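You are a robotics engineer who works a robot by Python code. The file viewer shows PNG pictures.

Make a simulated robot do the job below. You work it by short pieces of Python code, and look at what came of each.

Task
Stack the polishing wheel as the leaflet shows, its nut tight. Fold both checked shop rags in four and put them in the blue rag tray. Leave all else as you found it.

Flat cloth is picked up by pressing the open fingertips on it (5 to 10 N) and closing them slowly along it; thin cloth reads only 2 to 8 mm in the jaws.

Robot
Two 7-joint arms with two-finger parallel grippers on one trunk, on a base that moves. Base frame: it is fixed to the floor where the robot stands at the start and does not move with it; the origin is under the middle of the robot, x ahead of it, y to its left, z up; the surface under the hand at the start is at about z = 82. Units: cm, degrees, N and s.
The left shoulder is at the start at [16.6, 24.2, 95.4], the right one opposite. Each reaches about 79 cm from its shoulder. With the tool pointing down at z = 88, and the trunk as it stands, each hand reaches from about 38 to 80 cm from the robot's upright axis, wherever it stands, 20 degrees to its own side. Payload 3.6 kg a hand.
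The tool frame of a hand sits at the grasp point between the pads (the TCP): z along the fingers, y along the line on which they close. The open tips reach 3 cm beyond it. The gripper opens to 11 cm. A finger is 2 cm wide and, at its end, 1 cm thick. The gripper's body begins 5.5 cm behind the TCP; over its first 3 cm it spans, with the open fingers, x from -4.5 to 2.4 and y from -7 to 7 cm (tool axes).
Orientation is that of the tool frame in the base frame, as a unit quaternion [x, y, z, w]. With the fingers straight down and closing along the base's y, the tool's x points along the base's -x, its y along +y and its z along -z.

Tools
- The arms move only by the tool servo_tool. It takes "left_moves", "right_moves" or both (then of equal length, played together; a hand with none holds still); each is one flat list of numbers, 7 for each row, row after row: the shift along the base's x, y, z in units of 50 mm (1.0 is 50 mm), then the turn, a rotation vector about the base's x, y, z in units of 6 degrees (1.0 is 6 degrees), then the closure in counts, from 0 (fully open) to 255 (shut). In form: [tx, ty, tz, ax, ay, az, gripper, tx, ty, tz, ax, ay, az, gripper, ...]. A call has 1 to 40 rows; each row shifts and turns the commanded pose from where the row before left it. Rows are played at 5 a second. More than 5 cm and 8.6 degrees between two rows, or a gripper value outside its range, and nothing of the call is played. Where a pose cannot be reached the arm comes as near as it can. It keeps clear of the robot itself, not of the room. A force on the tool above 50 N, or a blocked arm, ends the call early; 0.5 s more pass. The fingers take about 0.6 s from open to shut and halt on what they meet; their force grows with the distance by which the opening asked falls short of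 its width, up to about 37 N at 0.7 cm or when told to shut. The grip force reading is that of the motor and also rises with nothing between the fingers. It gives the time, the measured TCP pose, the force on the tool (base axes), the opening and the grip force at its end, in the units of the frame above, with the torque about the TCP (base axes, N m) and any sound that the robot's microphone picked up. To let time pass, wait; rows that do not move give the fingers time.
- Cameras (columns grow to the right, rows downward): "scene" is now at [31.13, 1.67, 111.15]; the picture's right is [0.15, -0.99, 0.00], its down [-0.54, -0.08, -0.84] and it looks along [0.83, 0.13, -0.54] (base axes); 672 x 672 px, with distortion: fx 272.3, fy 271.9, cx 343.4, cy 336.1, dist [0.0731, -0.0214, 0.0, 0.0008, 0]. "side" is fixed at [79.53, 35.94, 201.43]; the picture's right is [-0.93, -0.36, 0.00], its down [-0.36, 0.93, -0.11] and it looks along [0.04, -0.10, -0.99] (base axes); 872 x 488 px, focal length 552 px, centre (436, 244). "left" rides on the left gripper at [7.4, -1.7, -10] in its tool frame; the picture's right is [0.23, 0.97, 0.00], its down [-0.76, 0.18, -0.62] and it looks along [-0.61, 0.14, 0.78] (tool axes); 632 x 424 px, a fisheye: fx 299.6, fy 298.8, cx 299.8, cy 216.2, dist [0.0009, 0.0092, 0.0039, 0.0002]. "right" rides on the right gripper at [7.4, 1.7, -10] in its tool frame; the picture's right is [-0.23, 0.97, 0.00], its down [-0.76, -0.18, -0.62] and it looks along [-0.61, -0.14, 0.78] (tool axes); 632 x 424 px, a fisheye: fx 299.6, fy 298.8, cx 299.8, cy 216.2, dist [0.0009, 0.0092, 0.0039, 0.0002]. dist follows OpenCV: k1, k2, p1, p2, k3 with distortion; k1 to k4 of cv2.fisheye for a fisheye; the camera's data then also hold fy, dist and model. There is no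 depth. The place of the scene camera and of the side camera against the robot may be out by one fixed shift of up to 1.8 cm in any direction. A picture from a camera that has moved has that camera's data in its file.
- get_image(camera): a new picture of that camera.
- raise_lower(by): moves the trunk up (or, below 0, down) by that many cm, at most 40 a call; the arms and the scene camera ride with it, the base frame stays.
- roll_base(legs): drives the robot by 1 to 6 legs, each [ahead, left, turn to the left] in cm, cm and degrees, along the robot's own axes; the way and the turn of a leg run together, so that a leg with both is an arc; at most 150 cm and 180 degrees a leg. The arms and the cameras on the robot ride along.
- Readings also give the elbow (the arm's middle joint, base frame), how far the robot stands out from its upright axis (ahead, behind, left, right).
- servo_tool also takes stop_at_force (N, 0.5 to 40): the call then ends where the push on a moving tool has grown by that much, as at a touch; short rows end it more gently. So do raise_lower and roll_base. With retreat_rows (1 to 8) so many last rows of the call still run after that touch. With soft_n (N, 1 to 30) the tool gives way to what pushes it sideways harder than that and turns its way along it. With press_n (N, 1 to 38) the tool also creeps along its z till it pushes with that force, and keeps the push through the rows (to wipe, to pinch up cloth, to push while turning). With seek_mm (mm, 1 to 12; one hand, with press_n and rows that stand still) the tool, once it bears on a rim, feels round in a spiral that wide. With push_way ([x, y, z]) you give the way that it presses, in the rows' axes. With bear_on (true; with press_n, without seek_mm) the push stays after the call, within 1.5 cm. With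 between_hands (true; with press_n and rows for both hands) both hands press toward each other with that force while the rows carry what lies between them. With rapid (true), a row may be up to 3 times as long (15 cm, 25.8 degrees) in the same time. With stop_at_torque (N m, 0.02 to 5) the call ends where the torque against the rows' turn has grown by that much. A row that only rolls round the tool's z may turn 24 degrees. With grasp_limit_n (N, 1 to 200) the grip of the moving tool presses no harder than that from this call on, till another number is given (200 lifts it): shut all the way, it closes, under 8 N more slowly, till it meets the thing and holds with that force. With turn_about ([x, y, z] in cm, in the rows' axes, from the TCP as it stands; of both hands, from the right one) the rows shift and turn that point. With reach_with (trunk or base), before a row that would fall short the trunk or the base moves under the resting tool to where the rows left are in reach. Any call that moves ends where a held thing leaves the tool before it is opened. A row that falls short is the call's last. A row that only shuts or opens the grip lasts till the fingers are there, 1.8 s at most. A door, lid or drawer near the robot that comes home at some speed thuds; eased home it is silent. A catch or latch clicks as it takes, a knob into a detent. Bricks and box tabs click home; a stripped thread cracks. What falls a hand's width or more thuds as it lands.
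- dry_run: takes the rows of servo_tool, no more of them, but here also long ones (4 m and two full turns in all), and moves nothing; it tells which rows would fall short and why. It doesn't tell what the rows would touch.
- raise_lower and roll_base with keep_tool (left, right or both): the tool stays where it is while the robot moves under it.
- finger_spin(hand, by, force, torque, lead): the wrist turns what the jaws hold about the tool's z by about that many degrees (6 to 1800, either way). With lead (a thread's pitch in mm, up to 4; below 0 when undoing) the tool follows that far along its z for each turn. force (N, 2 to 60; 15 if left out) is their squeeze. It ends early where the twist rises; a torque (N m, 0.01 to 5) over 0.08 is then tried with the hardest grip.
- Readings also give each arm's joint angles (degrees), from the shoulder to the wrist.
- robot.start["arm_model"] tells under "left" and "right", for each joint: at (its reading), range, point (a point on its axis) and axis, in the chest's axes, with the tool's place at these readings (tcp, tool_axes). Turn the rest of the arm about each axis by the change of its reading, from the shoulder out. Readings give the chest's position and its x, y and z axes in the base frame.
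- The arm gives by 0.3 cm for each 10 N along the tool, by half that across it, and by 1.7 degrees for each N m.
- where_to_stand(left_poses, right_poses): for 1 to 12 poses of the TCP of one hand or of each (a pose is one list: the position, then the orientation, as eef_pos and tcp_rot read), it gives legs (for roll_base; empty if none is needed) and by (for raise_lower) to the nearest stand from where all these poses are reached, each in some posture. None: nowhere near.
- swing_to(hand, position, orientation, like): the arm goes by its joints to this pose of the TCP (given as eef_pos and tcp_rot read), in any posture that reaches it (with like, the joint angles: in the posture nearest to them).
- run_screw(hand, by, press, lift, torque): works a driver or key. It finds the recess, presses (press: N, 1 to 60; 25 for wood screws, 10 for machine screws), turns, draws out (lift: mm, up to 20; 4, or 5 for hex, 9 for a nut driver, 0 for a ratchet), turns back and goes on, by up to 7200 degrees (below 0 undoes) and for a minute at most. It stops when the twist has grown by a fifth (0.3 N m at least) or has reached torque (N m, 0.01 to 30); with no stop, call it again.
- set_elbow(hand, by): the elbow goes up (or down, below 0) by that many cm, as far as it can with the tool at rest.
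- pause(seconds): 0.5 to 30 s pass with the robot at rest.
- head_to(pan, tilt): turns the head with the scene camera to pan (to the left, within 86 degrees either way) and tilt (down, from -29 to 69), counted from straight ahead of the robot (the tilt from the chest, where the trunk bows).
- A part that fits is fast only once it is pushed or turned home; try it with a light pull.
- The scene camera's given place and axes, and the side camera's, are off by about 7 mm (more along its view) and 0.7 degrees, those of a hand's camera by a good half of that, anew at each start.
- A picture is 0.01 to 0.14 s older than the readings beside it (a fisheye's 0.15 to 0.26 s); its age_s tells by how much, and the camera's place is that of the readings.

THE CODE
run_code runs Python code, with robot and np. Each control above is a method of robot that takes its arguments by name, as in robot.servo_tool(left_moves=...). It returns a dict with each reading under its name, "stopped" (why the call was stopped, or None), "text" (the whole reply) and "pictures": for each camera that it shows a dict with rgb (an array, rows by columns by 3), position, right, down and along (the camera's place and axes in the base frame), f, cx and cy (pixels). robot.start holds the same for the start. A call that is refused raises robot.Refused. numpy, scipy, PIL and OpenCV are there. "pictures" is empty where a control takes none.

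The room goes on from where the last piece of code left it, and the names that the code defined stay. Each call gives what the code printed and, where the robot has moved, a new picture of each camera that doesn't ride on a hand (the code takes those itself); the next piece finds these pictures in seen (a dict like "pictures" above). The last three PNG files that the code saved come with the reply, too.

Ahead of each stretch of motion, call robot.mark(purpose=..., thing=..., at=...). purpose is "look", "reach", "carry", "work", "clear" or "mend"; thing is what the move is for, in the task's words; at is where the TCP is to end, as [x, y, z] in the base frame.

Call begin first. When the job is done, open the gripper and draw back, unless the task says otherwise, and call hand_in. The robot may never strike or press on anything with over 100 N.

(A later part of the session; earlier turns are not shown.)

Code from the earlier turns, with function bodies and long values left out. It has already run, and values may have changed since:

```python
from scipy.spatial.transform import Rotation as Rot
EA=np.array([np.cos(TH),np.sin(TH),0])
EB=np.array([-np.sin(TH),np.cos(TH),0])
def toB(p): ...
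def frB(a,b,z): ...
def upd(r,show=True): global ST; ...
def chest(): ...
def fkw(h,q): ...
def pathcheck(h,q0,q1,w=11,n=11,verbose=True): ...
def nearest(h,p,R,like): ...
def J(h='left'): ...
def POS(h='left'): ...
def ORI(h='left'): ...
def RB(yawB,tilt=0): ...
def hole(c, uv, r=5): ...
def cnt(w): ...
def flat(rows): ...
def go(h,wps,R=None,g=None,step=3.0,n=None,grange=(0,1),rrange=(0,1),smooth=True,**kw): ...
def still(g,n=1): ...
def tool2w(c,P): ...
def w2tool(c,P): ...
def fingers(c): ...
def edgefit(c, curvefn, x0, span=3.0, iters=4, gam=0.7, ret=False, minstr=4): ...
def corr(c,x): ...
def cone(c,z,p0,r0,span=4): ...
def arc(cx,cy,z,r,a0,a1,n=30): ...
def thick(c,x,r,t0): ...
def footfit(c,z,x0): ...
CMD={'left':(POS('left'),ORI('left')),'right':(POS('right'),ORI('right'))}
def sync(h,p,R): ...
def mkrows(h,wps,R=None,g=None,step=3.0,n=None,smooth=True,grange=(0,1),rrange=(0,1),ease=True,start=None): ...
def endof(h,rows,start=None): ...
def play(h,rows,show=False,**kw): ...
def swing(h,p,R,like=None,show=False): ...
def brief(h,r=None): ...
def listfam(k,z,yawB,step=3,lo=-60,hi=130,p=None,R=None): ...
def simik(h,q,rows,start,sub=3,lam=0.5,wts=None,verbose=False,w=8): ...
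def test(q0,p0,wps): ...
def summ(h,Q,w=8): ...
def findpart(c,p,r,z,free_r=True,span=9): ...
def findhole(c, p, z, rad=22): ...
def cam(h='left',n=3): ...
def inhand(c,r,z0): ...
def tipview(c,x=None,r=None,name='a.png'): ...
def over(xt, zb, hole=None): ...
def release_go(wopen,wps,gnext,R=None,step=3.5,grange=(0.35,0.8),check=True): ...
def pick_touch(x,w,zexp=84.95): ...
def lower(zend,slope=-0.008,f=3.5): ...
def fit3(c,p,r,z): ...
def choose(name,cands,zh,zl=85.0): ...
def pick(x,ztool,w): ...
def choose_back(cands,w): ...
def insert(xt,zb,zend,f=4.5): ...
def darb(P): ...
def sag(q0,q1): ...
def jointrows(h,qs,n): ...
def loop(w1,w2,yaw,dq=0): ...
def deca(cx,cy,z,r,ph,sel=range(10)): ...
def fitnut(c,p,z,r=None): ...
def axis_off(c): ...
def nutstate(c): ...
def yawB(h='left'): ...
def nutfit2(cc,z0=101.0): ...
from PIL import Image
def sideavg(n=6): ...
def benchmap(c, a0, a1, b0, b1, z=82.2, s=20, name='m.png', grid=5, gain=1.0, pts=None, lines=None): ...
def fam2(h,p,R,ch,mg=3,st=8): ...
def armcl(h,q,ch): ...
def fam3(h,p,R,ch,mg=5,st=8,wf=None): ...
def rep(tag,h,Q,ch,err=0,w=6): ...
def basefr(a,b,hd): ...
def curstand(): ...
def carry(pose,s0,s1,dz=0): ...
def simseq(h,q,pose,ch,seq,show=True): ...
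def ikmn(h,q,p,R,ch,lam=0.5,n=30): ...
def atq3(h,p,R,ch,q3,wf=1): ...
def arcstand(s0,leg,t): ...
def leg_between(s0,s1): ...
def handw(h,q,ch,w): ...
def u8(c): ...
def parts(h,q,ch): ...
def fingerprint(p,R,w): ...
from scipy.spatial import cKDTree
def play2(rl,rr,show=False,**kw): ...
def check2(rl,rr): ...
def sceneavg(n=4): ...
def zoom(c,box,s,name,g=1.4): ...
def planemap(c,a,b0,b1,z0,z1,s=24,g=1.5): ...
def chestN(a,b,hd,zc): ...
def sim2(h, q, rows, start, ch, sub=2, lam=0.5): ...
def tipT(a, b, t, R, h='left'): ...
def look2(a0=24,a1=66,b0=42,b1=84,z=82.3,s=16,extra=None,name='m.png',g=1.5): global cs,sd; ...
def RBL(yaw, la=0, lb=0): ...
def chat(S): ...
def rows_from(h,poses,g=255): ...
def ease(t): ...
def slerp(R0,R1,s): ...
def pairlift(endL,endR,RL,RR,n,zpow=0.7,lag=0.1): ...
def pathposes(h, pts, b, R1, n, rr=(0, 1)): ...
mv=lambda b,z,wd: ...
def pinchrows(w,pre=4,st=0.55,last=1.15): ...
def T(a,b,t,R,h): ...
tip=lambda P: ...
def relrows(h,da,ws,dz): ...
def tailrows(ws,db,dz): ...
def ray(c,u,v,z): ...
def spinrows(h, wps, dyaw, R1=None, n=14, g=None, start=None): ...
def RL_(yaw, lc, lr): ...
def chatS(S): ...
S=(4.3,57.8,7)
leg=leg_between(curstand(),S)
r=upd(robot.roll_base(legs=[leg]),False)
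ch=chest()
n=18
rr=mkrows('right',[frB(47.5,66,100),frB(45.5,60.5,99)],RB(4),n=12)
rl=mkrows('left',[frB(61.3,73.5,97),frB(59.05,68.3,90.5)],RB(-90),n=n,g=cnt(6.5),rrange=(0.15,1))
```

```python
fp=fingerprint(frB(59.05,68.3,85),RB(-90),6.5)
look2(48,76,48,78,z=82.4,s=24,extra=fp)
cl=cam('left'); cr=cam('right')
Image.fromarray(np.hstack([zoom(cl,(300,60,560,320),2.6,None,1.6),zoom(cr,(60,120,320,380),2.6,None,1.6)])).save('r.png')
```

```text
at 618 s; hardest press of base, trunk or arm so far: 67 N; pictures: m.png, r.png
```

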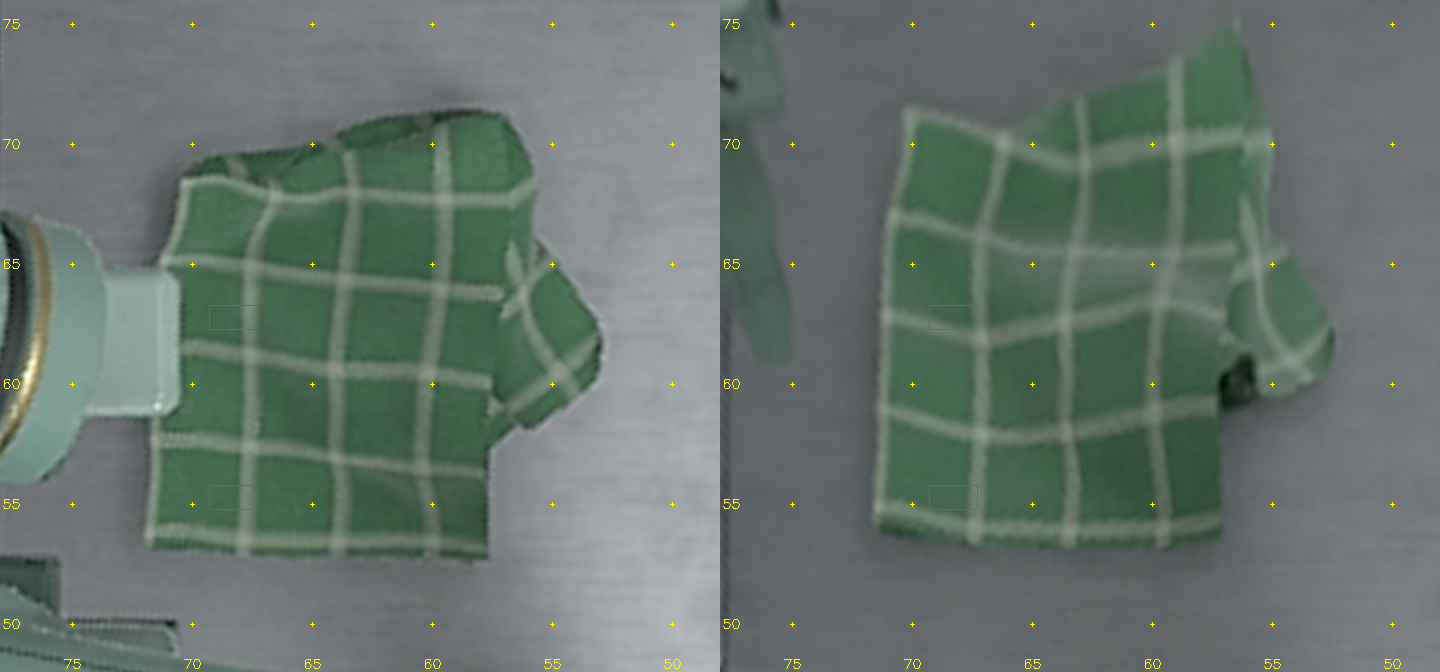

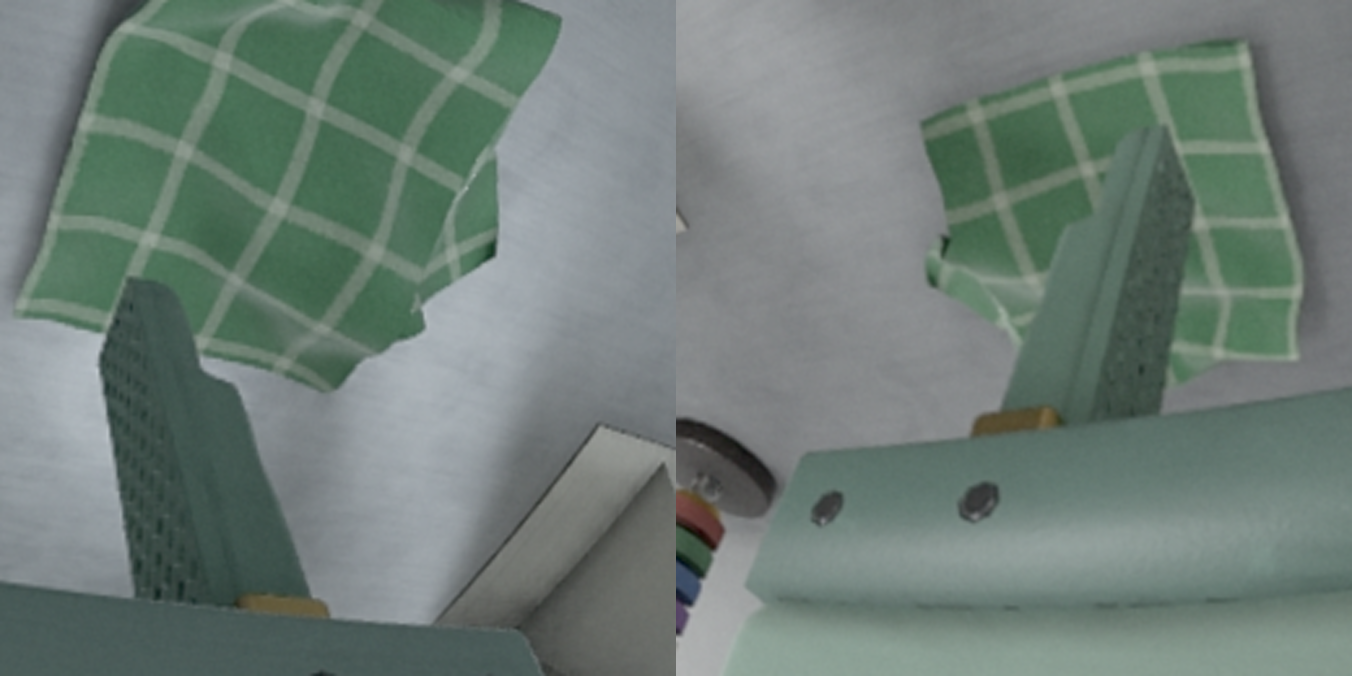

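```python
robot.mark(purpose='mend',thing='green checked shop rag: turn the piece a quarter on the bench',at=[float(x) for x in frB(60.6,70.5,85.2)])
n=21
rr=mkrows('right',[frB(47.5,66,100),frB(45.5,60.5,99)],RB(4),n=12)
RLt=RB(-90)
rl=mkrows('left',[frB(61.3,73.5,97),frB(59.05,68.4,90),frB(59.05,68.3,85.7)],RLt,n=n,g=cnt(6.5),rrange=(0.12,0.85))
check2(rl,rr); print(max(np.linalg.norm(x[3:6])*6 for x in rl))
r=play2(rl,rr)
r=upd(robot.set_elbow(hand='right',by=7),False); brief('right',r); CMD['right']=(POS('right'),ORI('right'))
r=play('left',still(cnt(6.5),4),press_n=4)
```

```text
chk        l q [  89.    8.  -99.   64. -122.   91.  113.] E [ 39.  88. 112.] mg 31(j2) arm 24.9 hand 26.4 wall 13.9 arb 40.5 err 0.00
chk        r q [ 104.   18.  -95.  108. -118.  103. -120.] E [ 46.  32. 120.] mg 15(j2) arm 7.3 hand 14.8 wall 31.2 arb 39.0 err 0.00
n 21 hand-hand min 2.9 end 5.9 elbow/leaflet min [12.8 12.8 11.8 11.9]
7.335303839819916
left t 622.7 B [59.11 68.22 85.71] F [-0.1, -0.6, 0.9] M [0.08, -0.01, 0.0] w 6.41 gf 0.0 q [  89.    8.  -99.   64. -121.   91.  114.] E [ 39.  88. 112.] zc 117.92
right t 622.7 B [45.54 60.39 99.04] F [0.6, 0.5, 0.1] M [-0.07, 0.08, 0.0] w 4.54 gf 0.1 q [ 104.   18.  -95.  108. -118.  103. -120.] E [ 46.  32. 120.] zc 117.92
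   >> None ['hardest press of base, trunk or arm so far: 67 N', 'stops so far: 1']
right t 623.6 B [45.53 60.45 98.98] F [0.8, 0.5, 0.1] M [-0.06, 0.1, 0.0] w 4.54 gf 0.1 q [ 118.   15. -111.  108. -100.   83. -114.] E [ 44.  33. 127.] zc 117.93
   >> None ['hardest press of base, trunk or arm so far: 67 N', 'stops so far: 1']
left t 624.5 B [59.08 68.21 85.46] F [-0.3, -0.3, 0.9] M [0.04, -0.04, 0.01] w 6.41 gf 0.0 q [  89.    8.  -99.   64. -122.   91.  114.] E [ 39.  88. 112.] zc 117.93
   >> None ['hardest press of base, trunk or arm so far: 67 N', 'stops so far: 1']
at 625 s; hardest press of base, trunk or arm so far: 67 N; pictures: scene, side
```

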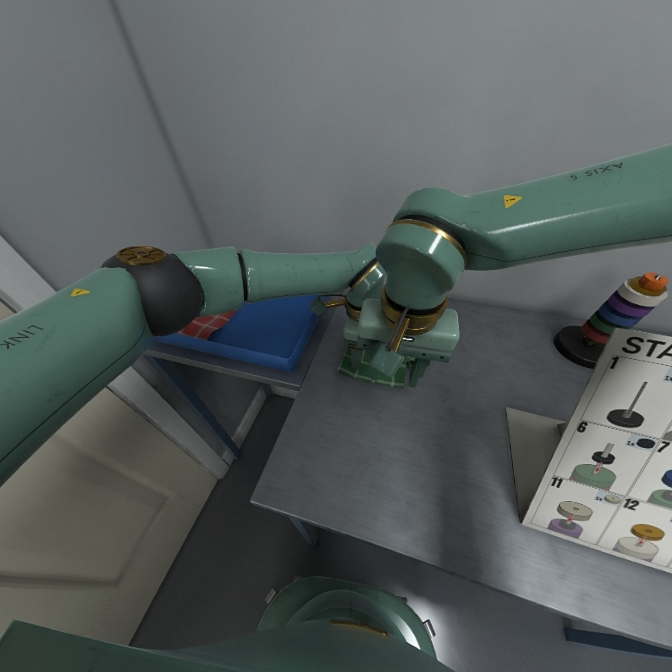

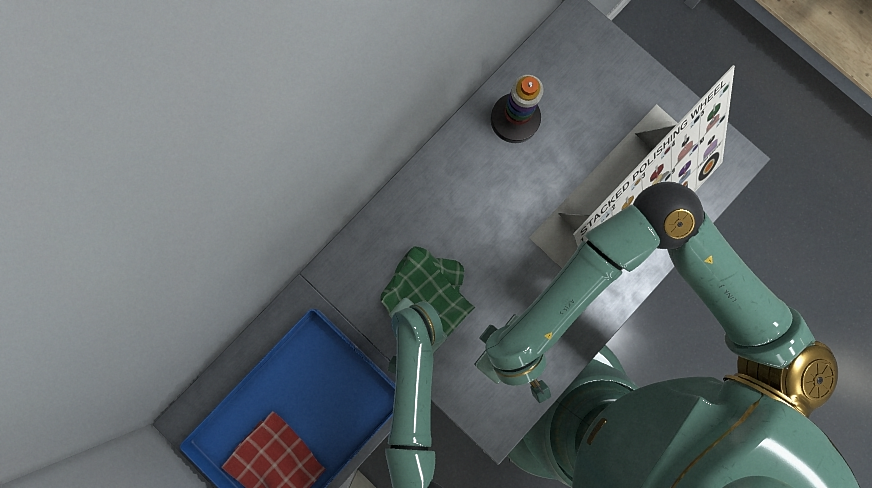

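```python
CMD['left']=(POS('left'),ORI('left'))
g=cnt(6.5)
def turnrows(deg,da,db,n): return [list((da*np.array(EA)[:3]+db*np.array(EB)[:3])/n/5)+[0,0,deg/n/6,g] for i in range(n)]
r=play('left',still(g,4)+turnrows(-35,0.5,1.0,8)+still(g,1),press_n=4.5)
cl=cam('left')
look2(44,76,46,82,z=82.4,s=20)
Image.fromarray(zoom(cl,(100,0,532,330),2,None,1.5)).save('r.png')
```

```text
left t 627.5 B [59.54 69.22 85.08] F [-0.7, -0.2, 4.7] M [0.09, 0.03, 0.04] w 6.41 gf 0.1 q [  90.    8. -103.   63. -117.   88.   78.] E [ 39.  88. 112.] zc 117.93
   >> None ['hardest press of base, trunk or arm so far: 67 N', 'stops so far: 1']
at 628 s; hardest press of base, trunk or arm so far: 67 N; pictures: scene, side, m.png, r.png
```

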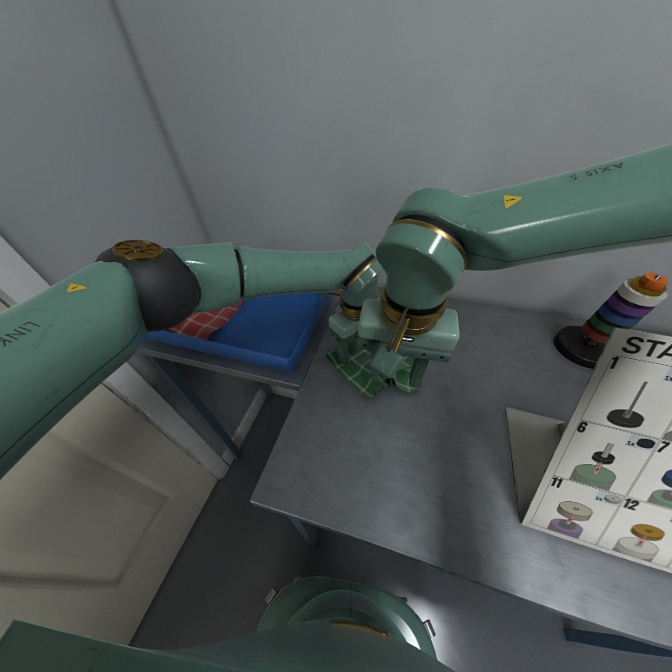

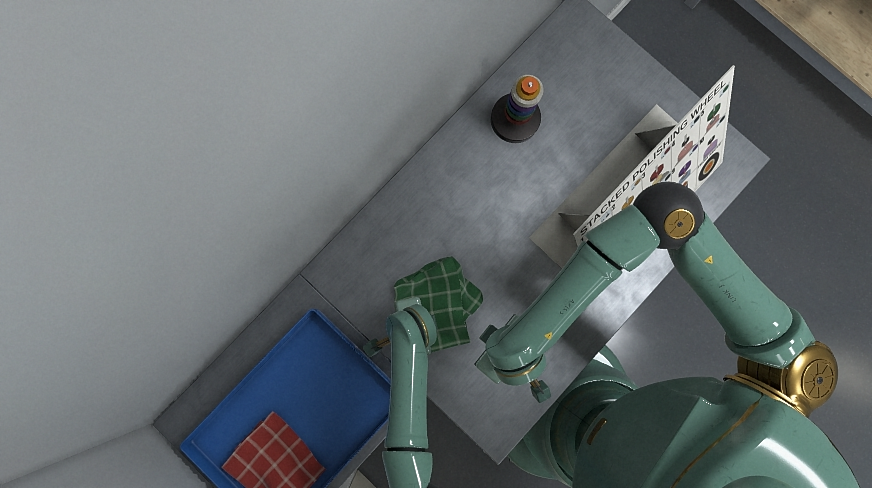

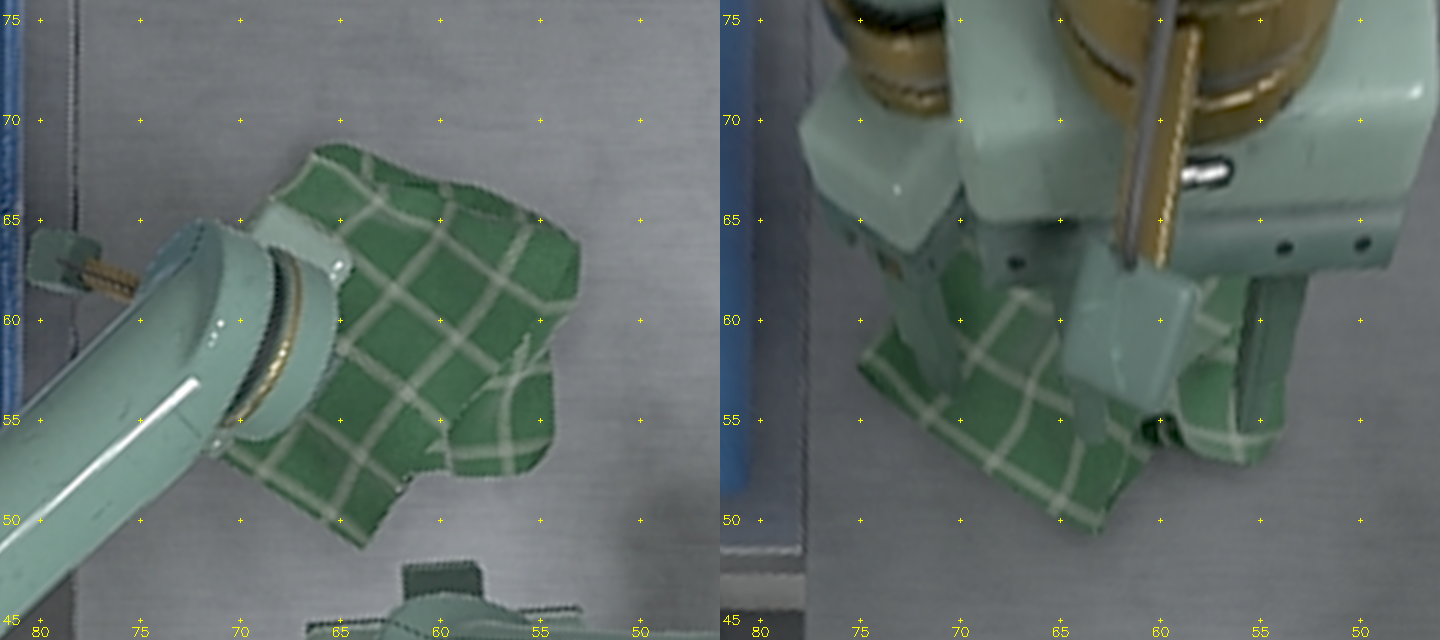

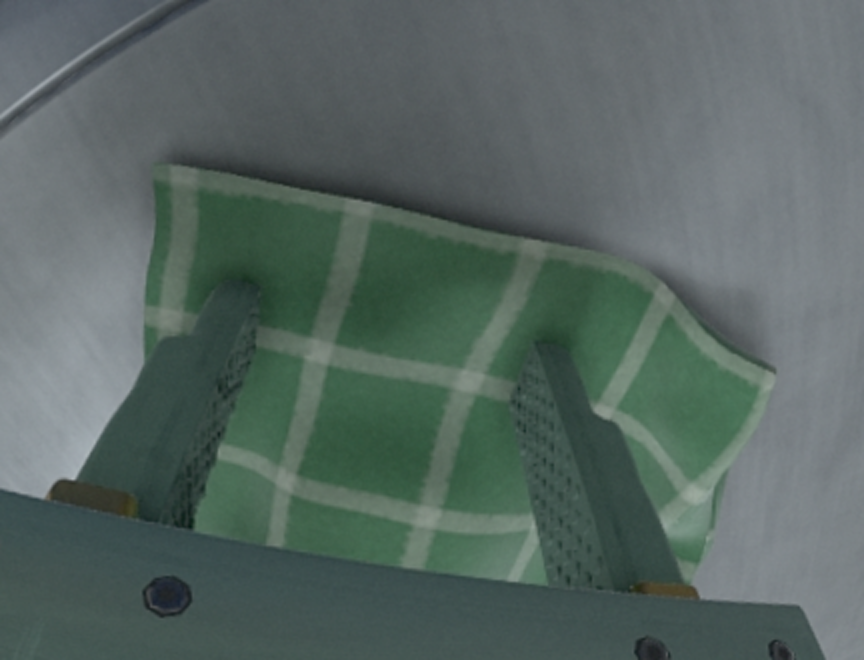

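```python
CMD['left']=(POS('left'),ORI('left'))
r=play('left',turnrows(-65,1.0,1.8,14)+still(g,1),press_n=4.5)
CMD['left']=(POS('left'),ORI('left'))
rl=mkrows('left',[frB(60.6,71,89),frB(61,65.5,92.5)],RB(-182),n=8,g=cnt(4.4))
check2(rl,[])
r=play('left',rl+still(cnt(4.4),2))
cl=cam('left'); cr=cam('right')
look2(40,70,52,84,z=82.4,s=22)
i1=benchmap(u8(cl),42,68,54,82,z=82.4,s=26,name=None,gain=1.5,grid=2)
i2=benchmap(u8(cr),42,68,54,82,z=82.7,s=26,name=None,gain=1.5,grid=2)
Image.fromarray(np.hstack([i1,i2])).save('r.png')
```

```text
left t 630.8 B [60.47 70.91 85.11] F [-0.3, -0.7, 3.1] M [0.08, 0.0, 0.04] w 6.41 gf 0.1 q [  93.    8. -108.   60. -110.   84.   11.] E [ 39.  88. 114.] zc 117.93
   >> None ['hardest press of base, trunk or arm so far: 67 N', 'stops so far: 1']
chk        l q [ 100.    2. -106.   58. -108.   92.   19.] E [ 40.  85. 117.] mg 25(j2) arm 23.1 hand 22.1 wall 14.1 arb 36.2 err 0.00
chk        r q [ 118.   15. -111.  108. -100.   84. -114.] E [ 44.  33. 127.] mg 36(j4) arm 12.4 hand 14.7 wall 35.1 arb 39.0 err 0.00
n 8 hand-hand min 7.0 end 7.0 elbow/leaflet min [19.5 19.5 16.9 16.7]
left t 633.0 B [61.04 65.54 92.45] F [-0.2, -0.3, 0.8] M [0.05, -0.02, 0.0] w 4.39 gf 0.1 q [ 100.    2. -106.   58. -108.   92.   18.] E [ 40.  85. 117.] zc 117.93
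   >> None ['hardest press of base, trunk or arm so far: 67 N', 'stops so far: 1']
at 633 s; hardest press of base, trunk or arm so far: 67 N; pictures: scene, side, m.png, r.png
```

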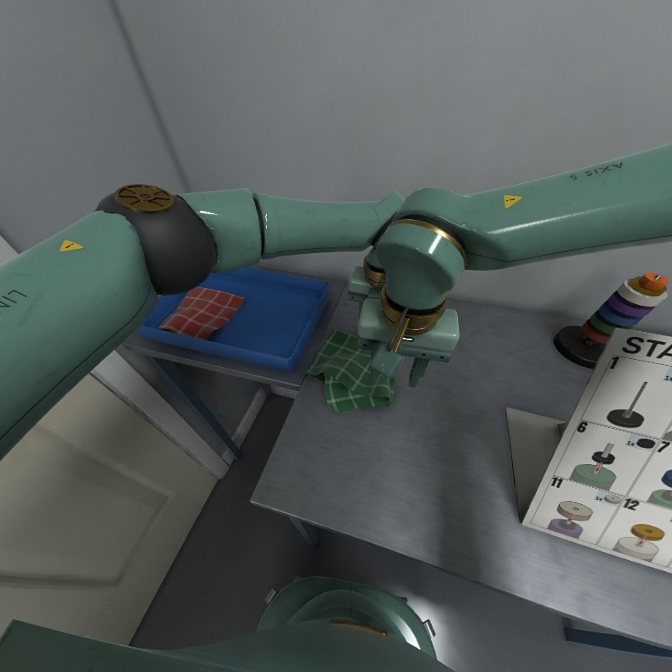

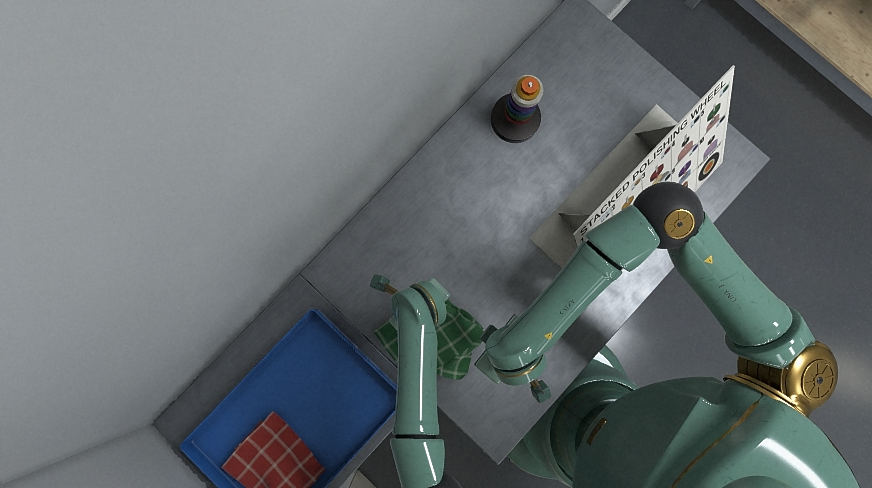

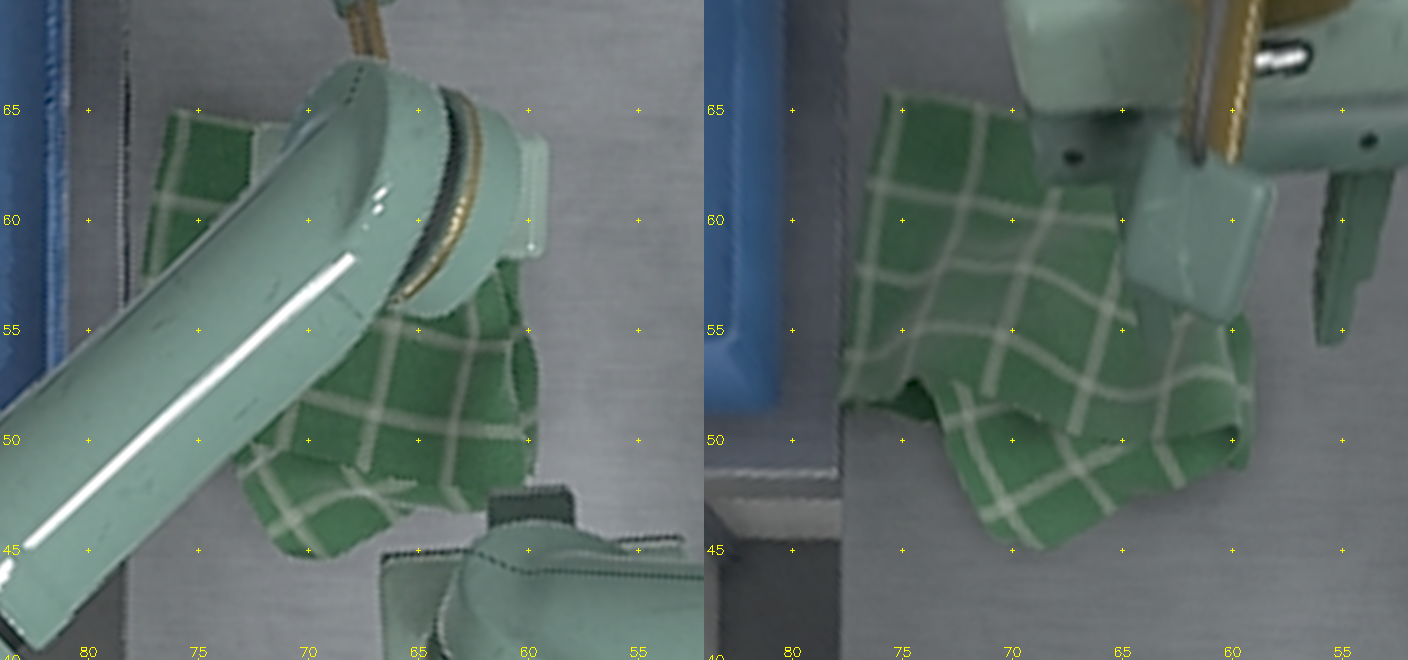

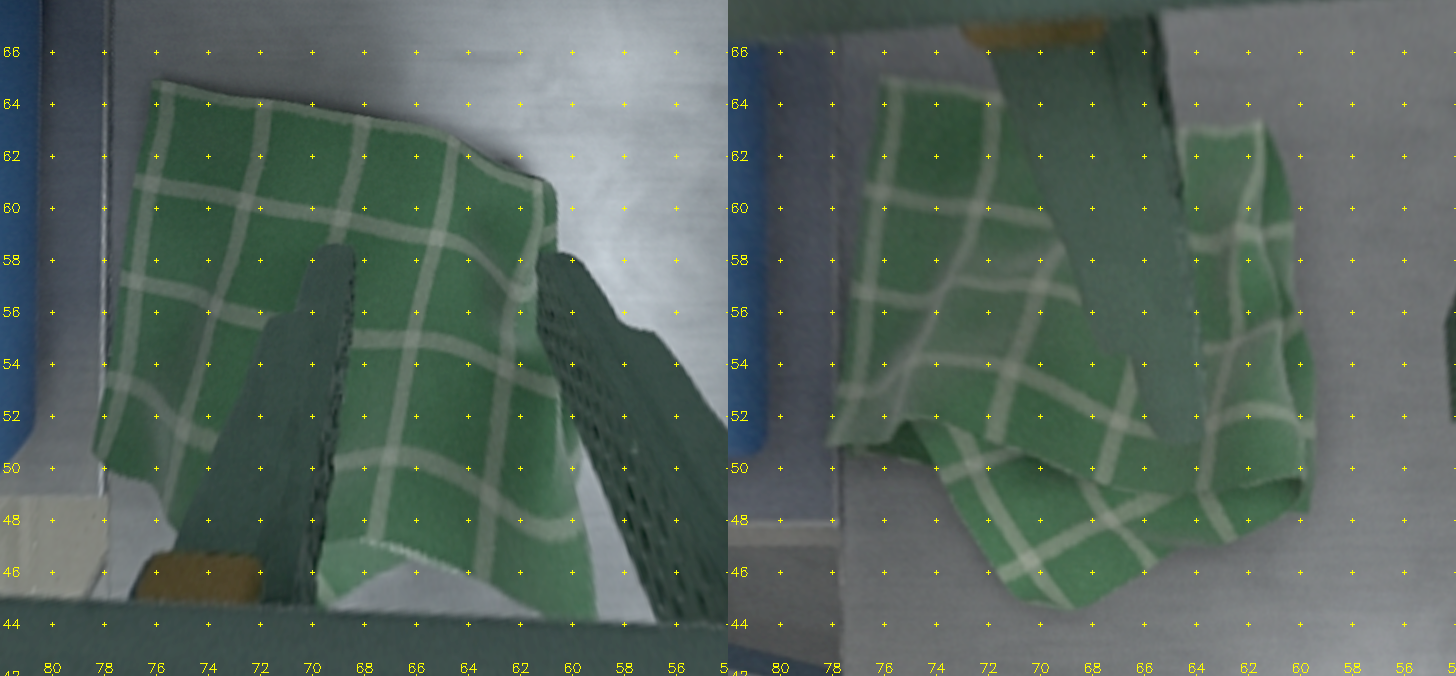

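```python
CMD['right']=(POS('right'),ORI('right')); CMD['left']=(POS('left'),ORI('left'))
RLj=RBL(-178,4,-4); RRj=RBL(2,-4,-3)
rl=mkrows('left',[tipT(60.5,61.6,5.5,RLj,'left'),tipT(60.4,61.35,1.0,RLj,'left')],RLj,n=11,g=cnt(4.3))
rr=mkrows('right',[tipT(48.9,60.3,6,RRj,'right'),tipT(49.5,60.3,1.0,RRj,'right')],RRj,n=11,g=cnt(4.3))
check2(rl,rr); Q=sim2('right',J('right'),rr,CMD['right'],chest())[0]; print(Q[-1].round(0),parts('right',Q[-1],chest()))
```

```text
chk        l q [  90.  -15. -110.   32. -108.   95.   14.] E [ 39.  76. 112.] mg 8(j2) arm 18.3 hand 18.9 wall 13.6 arb 31.3 err 0.00
chk        r q [ 104.   14. -119.  100. -114.   69. -107.] E [ 46.  34. 119.] mg 28(j3) arm 2.5 hand 13.9 wall 31.8 arb 36.2 err 0.00
n 11 hand-hand min 3.2 end 3.2 elbow/leaflet min [11.3 11.3  7.   7. ]
[ 104.   14. -119.  100. -114.   69. -107.] [11.3 11.3  7.   7. ]
at 633 s; hardest press of base, trunk or arm so far: 67 N; pictures: none, as the robot has not moved
```

```python
for laL,lbL,laR,lbR in((0,-2,-8,0),(0,-3,-8,-2),(-2,-3,-10,0),(1,-2,-7,0)):
    RLj=RBL(-178,laL,lbL); RRj=RBL(2,laR,lbR)
    rl=mkrows('left',[tipT(60.5,61.6,5.5,RLj,'left'),tipT(60.4,61.35,1.0,RLj,'left')],RLj,n=11,g=cnt(4.3))
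    rr=mkrows('right',[tipT(48.9,60.3,6,RRj,'right'),tipT(49.5,60.3,1.0,RRj,'right')],RRj,n=11,g=cnt(4.3))
    print(laL,lbL,laR,lbR); check2(rl,rr)
```

```text
0 -2 -8 0
chk        l q [  92.   -9. -108.   45. -110.   89.   24.] E [ 39.  79. 113.] mg 14(j2) arm 18.3 hand 18.8 wall 14.1 arb 32.0 err 0.00
chk        r q [ 105.   11. -121.  101. -118.   71. -102.] E [ 46.  35. 120.] mg 26(j3) arm 3.8 hand 14.4 wall 32.4 arb 36.9 err 0.00
n 11 hand-hand min 3.3 end 3.3 elbow/leaflet min [12.1 12.1  8.3  8.3]
0 -3 -8 -2
chk        l q [  92.  -10. -109.   44. -111.   89.   23.] E [ 39.  78. 113.] mg 13(j2) arm 18.0 hand 18.7 wall 14.1 arb 31.8 err 0.00
chk        r q [ 105.   12. -121.  102. -119.   70. -101.] E [ 46.  34. 119.] mg 26(j3) arm 3.2 hand 14.0 wall 32.4 arb 36.7 err 0.00
n 11 hand-hand min 3.3 end 3.3 elbow/leaflet min [11.8 11.8  7.7  7.7]
-2 -3 -10 0
chk        l q [  92.   -8. -109.   49. -112.   87.   27.] E [ 40.  79. 113.] mg 15(j2) arm 17.7 hand 18.6 wall 14.2 arb 31.9 err 0.00
chk        r q [ 106.   10. -122.  103. -121.   71.  -99.] E [ 46.  35. 120.] mg 25(j3) arm 4.0 hand 14.4 wall 32.7 arb 37.1 err 0.00
n 11 hand-hand min 3.3 end 3.3 elbow/leaflet min [12.2 12.2  8.5  8.5]
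1 -2 -7 0
chk        l q [  92.  -10. -108.   43. -110.   90.   22.] E [ 39.  78. 113.] mg 13(j2) arm 18.5 hand 18.9 wall 14.1 arb 31.9 err 0.00
chk        r q [ 105.   11. -121.  100. -117.   71. -103.] E [ 46.  35. 120.] mg 26(j3) arm 3.7 hand 14.4 wall 32.2 arb 36.8 err 0.00
n 11 hand-hand min 3.2 end 3.2 elbow/leaflet min [11.9 11.9  8.2  8.2]
at 633 s; hardest press of base, trunk or arm so far: 67 N; pictures: none, as the robot has not moved
```

```python
RLj=RBL(-178,-1,-2.5); RRj=RBL(2,-8,-0.5)
robot.mark(purpose='mend',thing='green checked shop rag: take it by the stacked crease',at=[float(x) for x in tipT(60.4,61.35,0.3,RLj,'left')])
rl=mkrows('left',[tipT(60.5,61.6,5.5,RLj,'left'),tipT(60.4,61.35,1.0,RLj,'left')],RLj,n=12,g=cnt(4.3))
rr=mkrows('right',[tipT(48.9,60.3,6,RRj,'right'),tipT(49.5,60.3,1.0,RRj,'right')],RRj,n=12,g=cnt(4.3))
r=play2(rl+still(rl[-1][6],1),rr+still(rr[-1][6],1)); print(parts('right',J('right'),chest()))
cl=cam('left'); cr=cam('right')
Image.fromarray(np.hstack([zoom(cl,(150,40,470,280),2.4,None),zoom(cr,(180,40,500,280),2.4,None)])).save('s.png')
```

```text
left t 635.7 B [60.32 61.24 85.86] F [-0.1, -0.4, 1.0] M [0.05, -0.01, 0.0] w 4.39 gf 0.1 q [  92.   -8. -109.   47. -111.   88.   26.] E [ 40.  79. 113.] zc 117.93
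right t 635.7 B [49.05 60.2  86.17] F [0.7, 0.4, 0.7] M [-0.05, 0.1, -0.01] w 4.25 gf 0.1 q [ 105.   11. -121.  102. -118.   71. -101.] E [ 46.  35. 120.] zc 117.93
   >> None ['hardest press of base, trunk or arm so far: 67 N', 'stops so far: 1']
[12.  12.   8.2  8.2]
at 636 s; hardest press of base, trunk or arm so far: 67 N; pictures: scene, side, s.png
```

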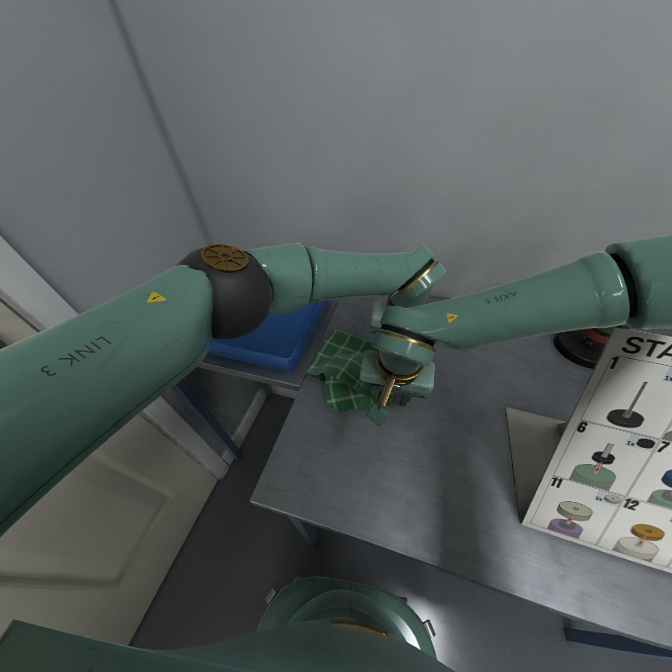

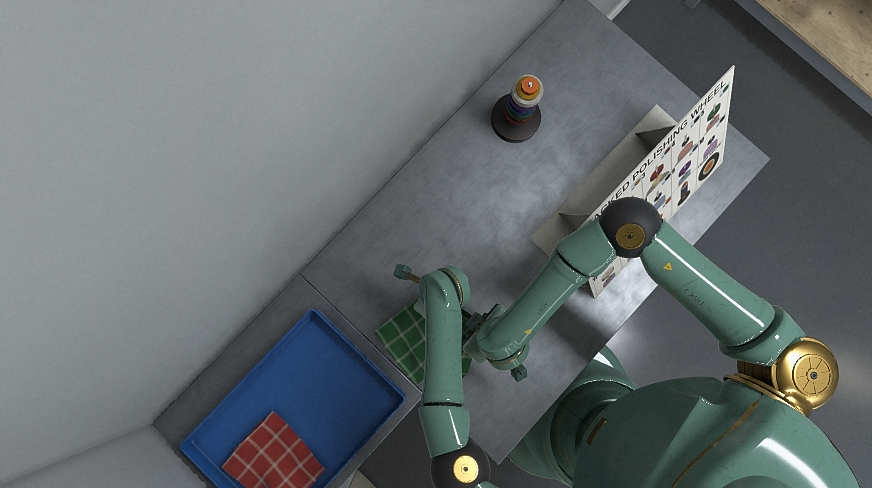

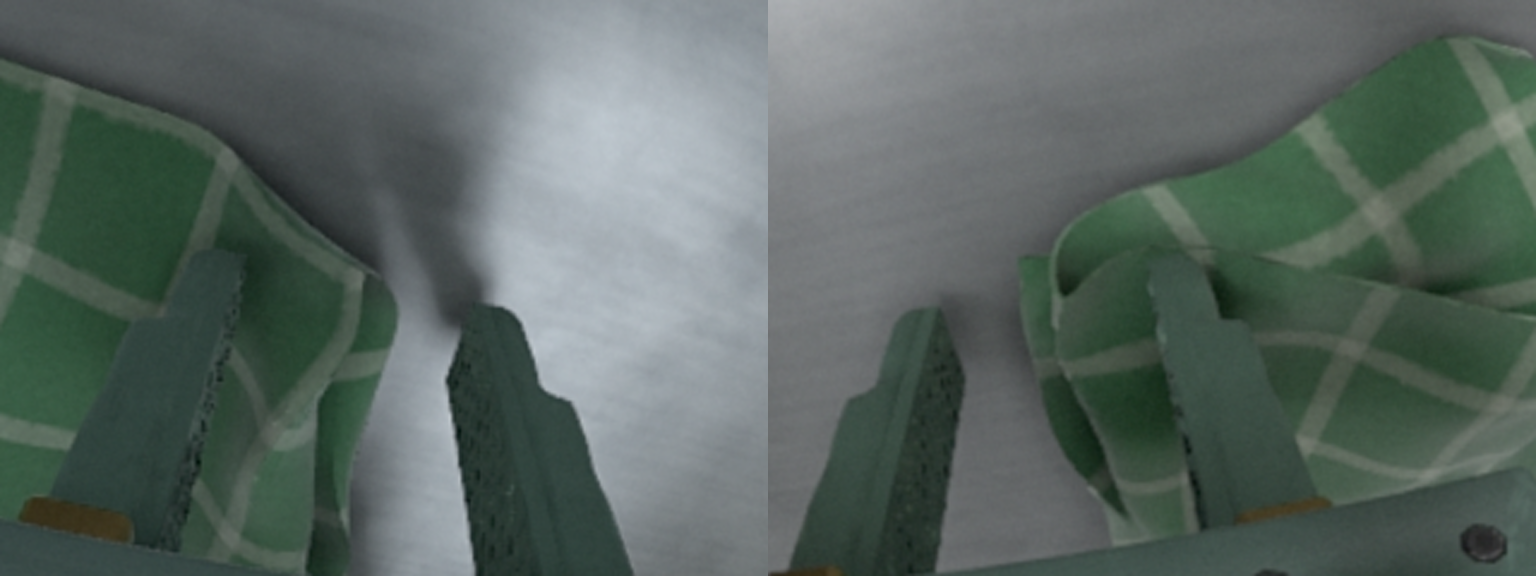

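```python
pr=still(cnt(4.3),8)+[[0]*6+[cnt(w)] for w in (3.6,2.9)]+still(255,4)
r=play2(pr,pr,press_n=5)
cl=cam('left'); cr=cam('right')
Image.fromarray(np.hstack([zoom(cl,(150,40,470,280),2.4,None),zoom(cr,(180,40,500,280),2.4,None)])).save('s.png')
```

```text
left t 648.4 B [60.29 61.19 85.15] F [-0.4, 0.2, 5.4] M [0.11, 0.06, 0.02] w 0.43 gf 10.1 q [  91.   -9. -109.   46. -111.   87.   25.] E [ 39.  79. 113.] zc 117.93
right t 648.4 B [49.11 60.26 85.7 ] F [1.6, -0.3, 3.9] M [-0.05, 0.03, -0.01] w 0.29 gf 36.7 q [ 105.   11. -122.  101. -119.   70. -102.] E [ 46.  35. 119.] zc 117.93
   >> None ['hardest press of base, trunk or arm so far: 67 N', 'stops so far: 1']
at 648 s; hardest press of base, trunk or arm so far: 67 N; pictures: scene, side, s.png
```

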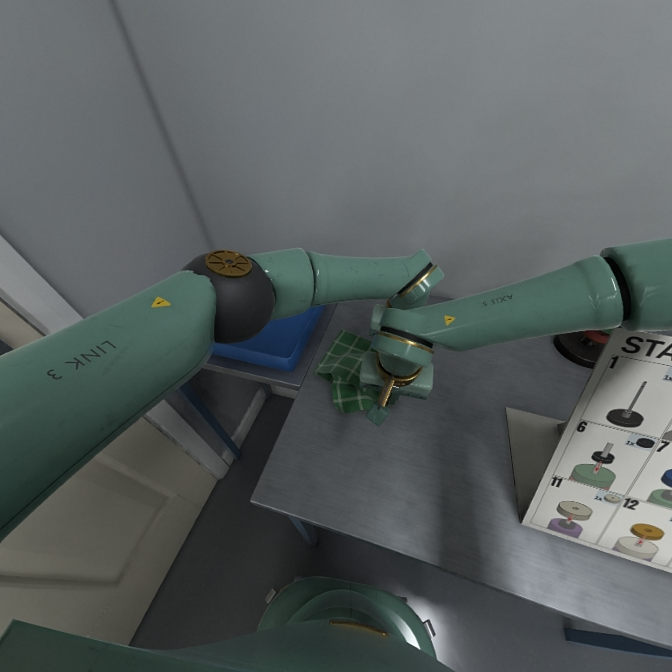

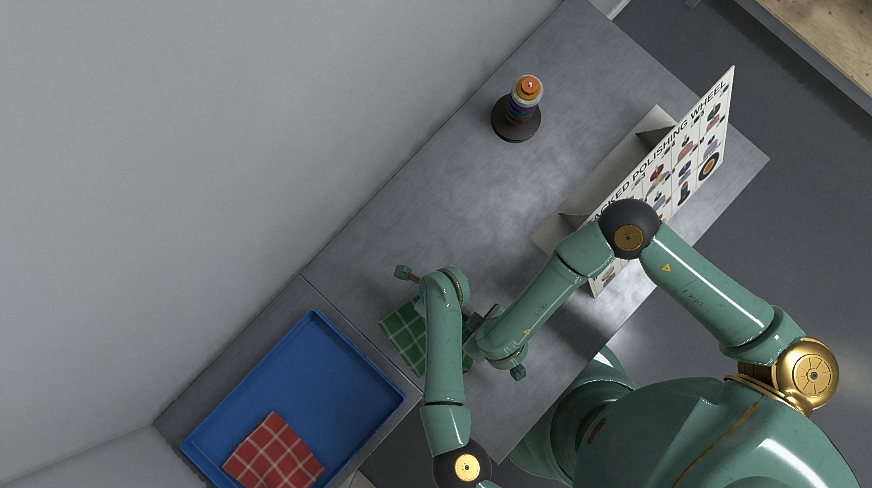

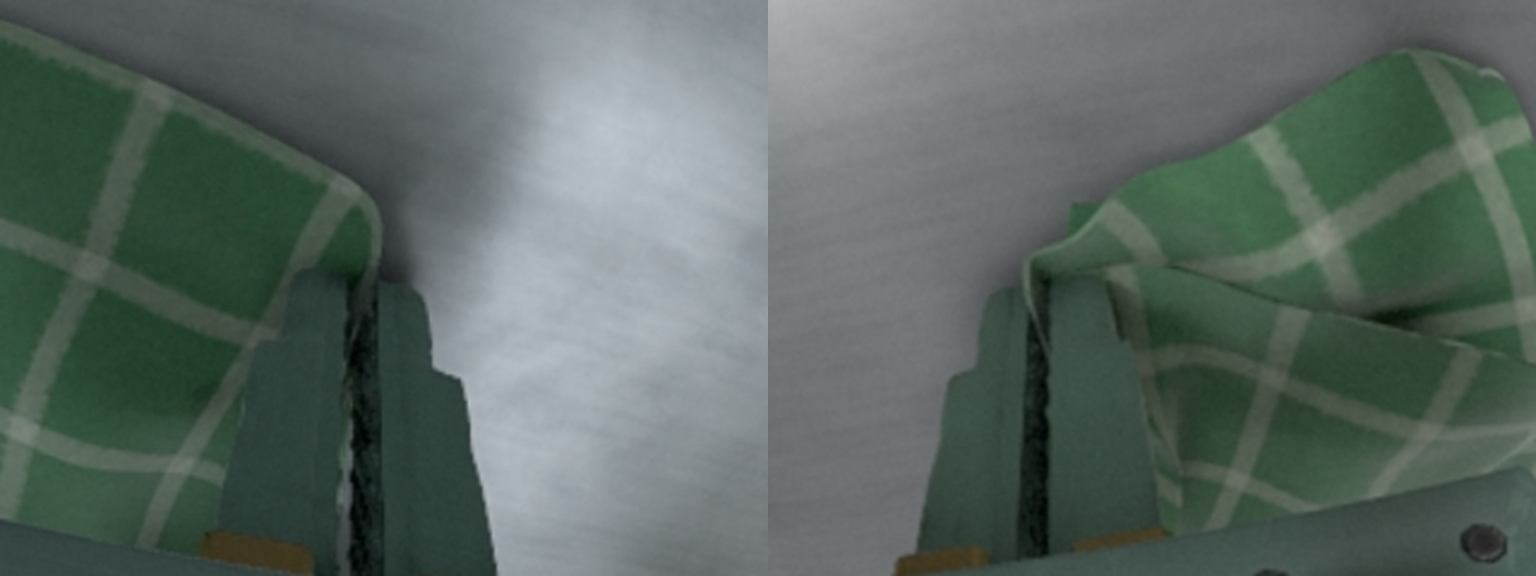

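```python
CMD['right']=(POS('right'),ORI('right')); CMD['left']=(POS('left'),ORI('left'))
pl=toB(POS('left')); pr_=toB(POS('right'))
rl=mkrows('left',[frB(pl[0],pl[1]+0.6,pl[2]+3.3)],None,g=255,n=4); rr=mkrows('right',[frB(pr_[0],pr_[1]+0.6,pr_[2]+3.3)],None,g=255,n=4)
r=play2(rl+still(255,2),rr+still(255,2))
cl=cam('left'); cr=cam('right')
Image.fromarray(np.hstack([zoom(cl,(150,40,470,280),2.4,None),zoom(cr,(180,40,500,280),2.4,None)])).save('s.png')
```

```text
left t 649.7 B [60.42 61.88 88.22] F [0.0, -0.3, 0.8] M [0.06, 0.02, 0.01] w 0.4 gf 9.3 q [  95.   -6. -108.   51. -110.   90.   26.] E [ 40.  80. 115.] zc 117.91
right t 649.7 B [49.19 60.87 88.86] F [0.8, 0.5, 0.1] M [-0.06, 0.09, -0.03] w 0.25 gf 37.1 q [ 108.   11. -119.  102. -115.   73. -103.] E [ 46.  35. 121.] zc 117.91
   >> None ['hardest press of base, trunk or arm so far: 67 N', 'stops so far: 1']
at 650 s; hardest press of base, trunk or arm so far: 67 N; pictures: scene, side, s.png
```

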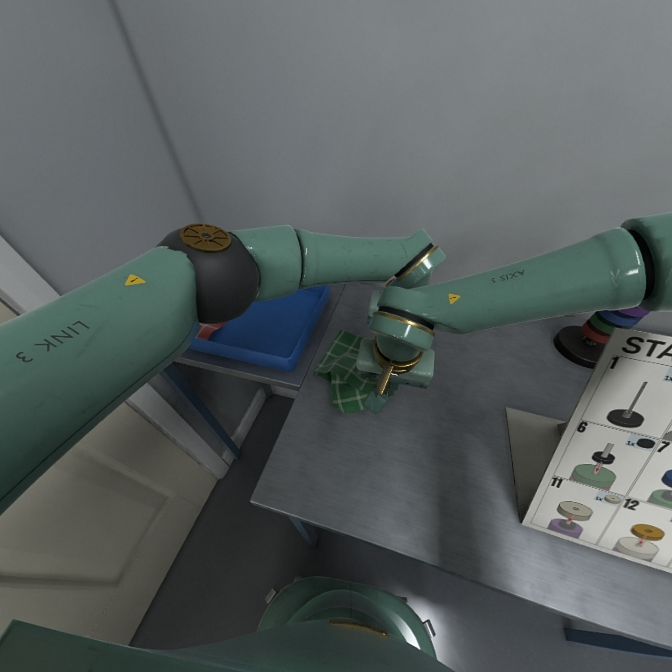

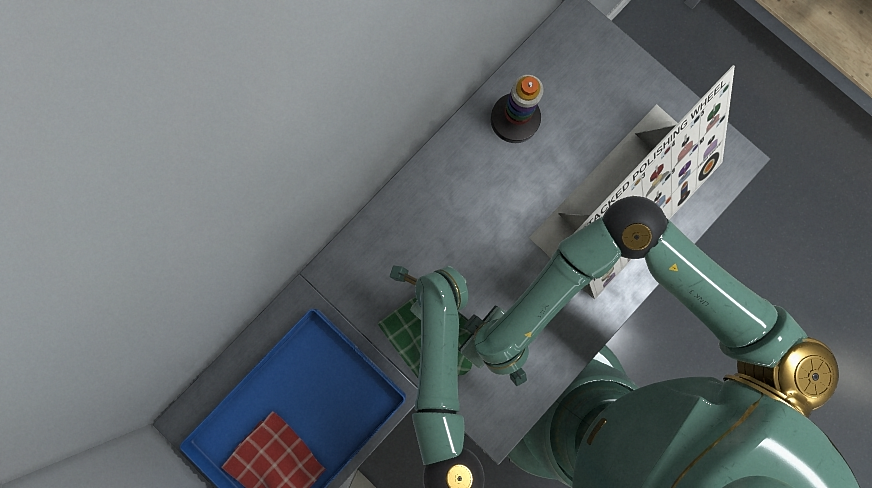

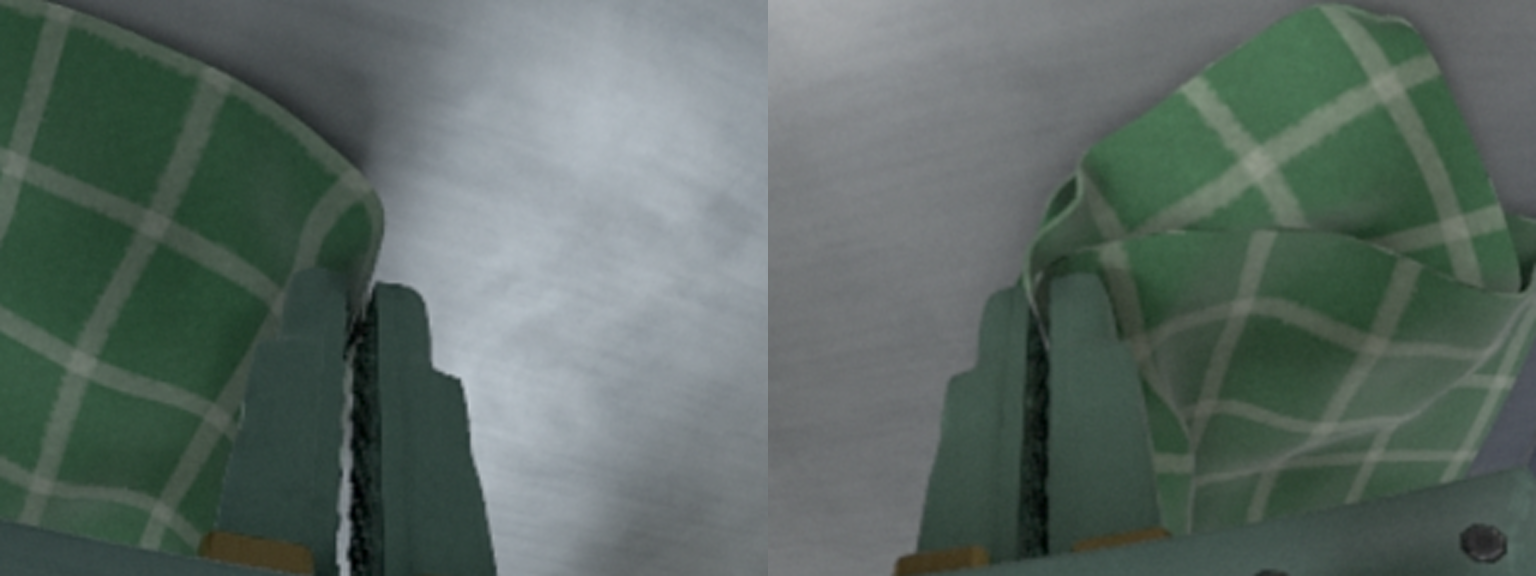

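```python
CMD['right']=(POS('right'),ORI('right')); CMD['left']=(POS('left'),ORI('left'))
RLk=RBL(-178,11,-2); RRk=RBL(2,0,-1.5)
n=8
PL=pathposes('left',[(56.9,62.6,2.6)],0,RLk,n); PR=pathposes('right',[(46.1,61.6,2.6)],0,RRk,n)
rl=rows_from('left',PL); rr=rows_from('right',PR); check2(rl,rr)
print([round(float(np.linalg.norm(tip(a)-tip(b))),2) for a,b in zip(PL,PR)], np.linalg.norm(tip(CMD['left'])-tip(CMD['right'])))
st=endof('right',rr); r2=mkrows('right',[tipT(47.2,62,0.3,RRk,'right')],RRk,n=4,start=st,g=cnt(4.5))
check2(rl,rr+r2)
```

```text
chk        l q [  94.   -7. -109.   46. -105.   99.   16.] E [ 40.  80. 114.] mg 16(j2) arm 18.6 hand 19.6 wall 15.0 arb 32.6 err 0.00
chk        r q [ 105.   11. -117.  102. -110.   73. -106.] E [ 46.  35. 120.] mg 28(j3) arm 4.4 hand 15.0 wall 32.6 arb 37.5 err 0.00
n 8 hand-hand min 3.3 end 3.7 elbow/leaflet min [12.1 12.1  8.9  8.9]
[10.93, 10.92, 10.9, 10.89, 10.88, 10.87, 10.86, 10.85] 10.933131407158713
chk        l q [  94.   -7. -109.   46. -105.   99.   16.] E [ 40.  80. 114.] mg 16(j2) arm 18.6 hand 19.6 wall 15.0 arb 32.6 err 0.00
chk        r q [ 102.   10. -118.   97. -110.   71. -108.] E [ 46.  36. 118.] mg 28(j3) arm 3.0 hand 15.0 wall 32.6 arb 37.5 err 0.00
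n 12 hand-hand min 2.8 end 2.8 elbow/leaflet min [10.5 10.5  7.5  7.7]
at 650 s; hardest press of base, trunk or arm so far: 67 N; pictures: none, as the robot has not moved
```

```python
r=play2(rl+still(255,2),rr+still(255,2))
cl=cam('left'); cr=cam('right'); sd=sideavg(3); cs=sceneavg(3)
fp=fingerprint(tipT(47.2,62,0,RRk,'right'),RRk,4.5)
i2=benchmap(u8(cr),40,56,54,74,z=82.6,s=36,name=None,gain=1.6,grid=2,lines=fp)
Image.fromarray(np.hstack([i2,zoom(cr,(180,40,500,280),2.4,None,1.6)])).save('s.png')
look2(38,68,52,84,z=82.4,s=22)
```

```text
left t 651.8 B [57.44 62.45 87.47] F [0.0, -0.3, 0.8] M [0.04, -0.03, 0.0] w 0.4 gf 10.1 q [  94.   -8. -109.   46. -105.   99.   16.] E [ 40.  80. 114.] zc 117.91
right t 651.8 B [46.1  61.51 87.81] F [0.9, 0.5, 0.4] M [-0.08, 0.07, -0.01] w 0.25 gf 37.5 q [ 105.   11. -117.  102. -109.   73. -106.] E [ 46.  35. 120.] zc 117.91
   >> None ['hardest press of base, trunk or arm so far: 67 N', 'stops so far: 1']
at 652 s; hardest press of base, trunk or arm so far: 67 N; pictures: scene, side, s.png, m.png
```

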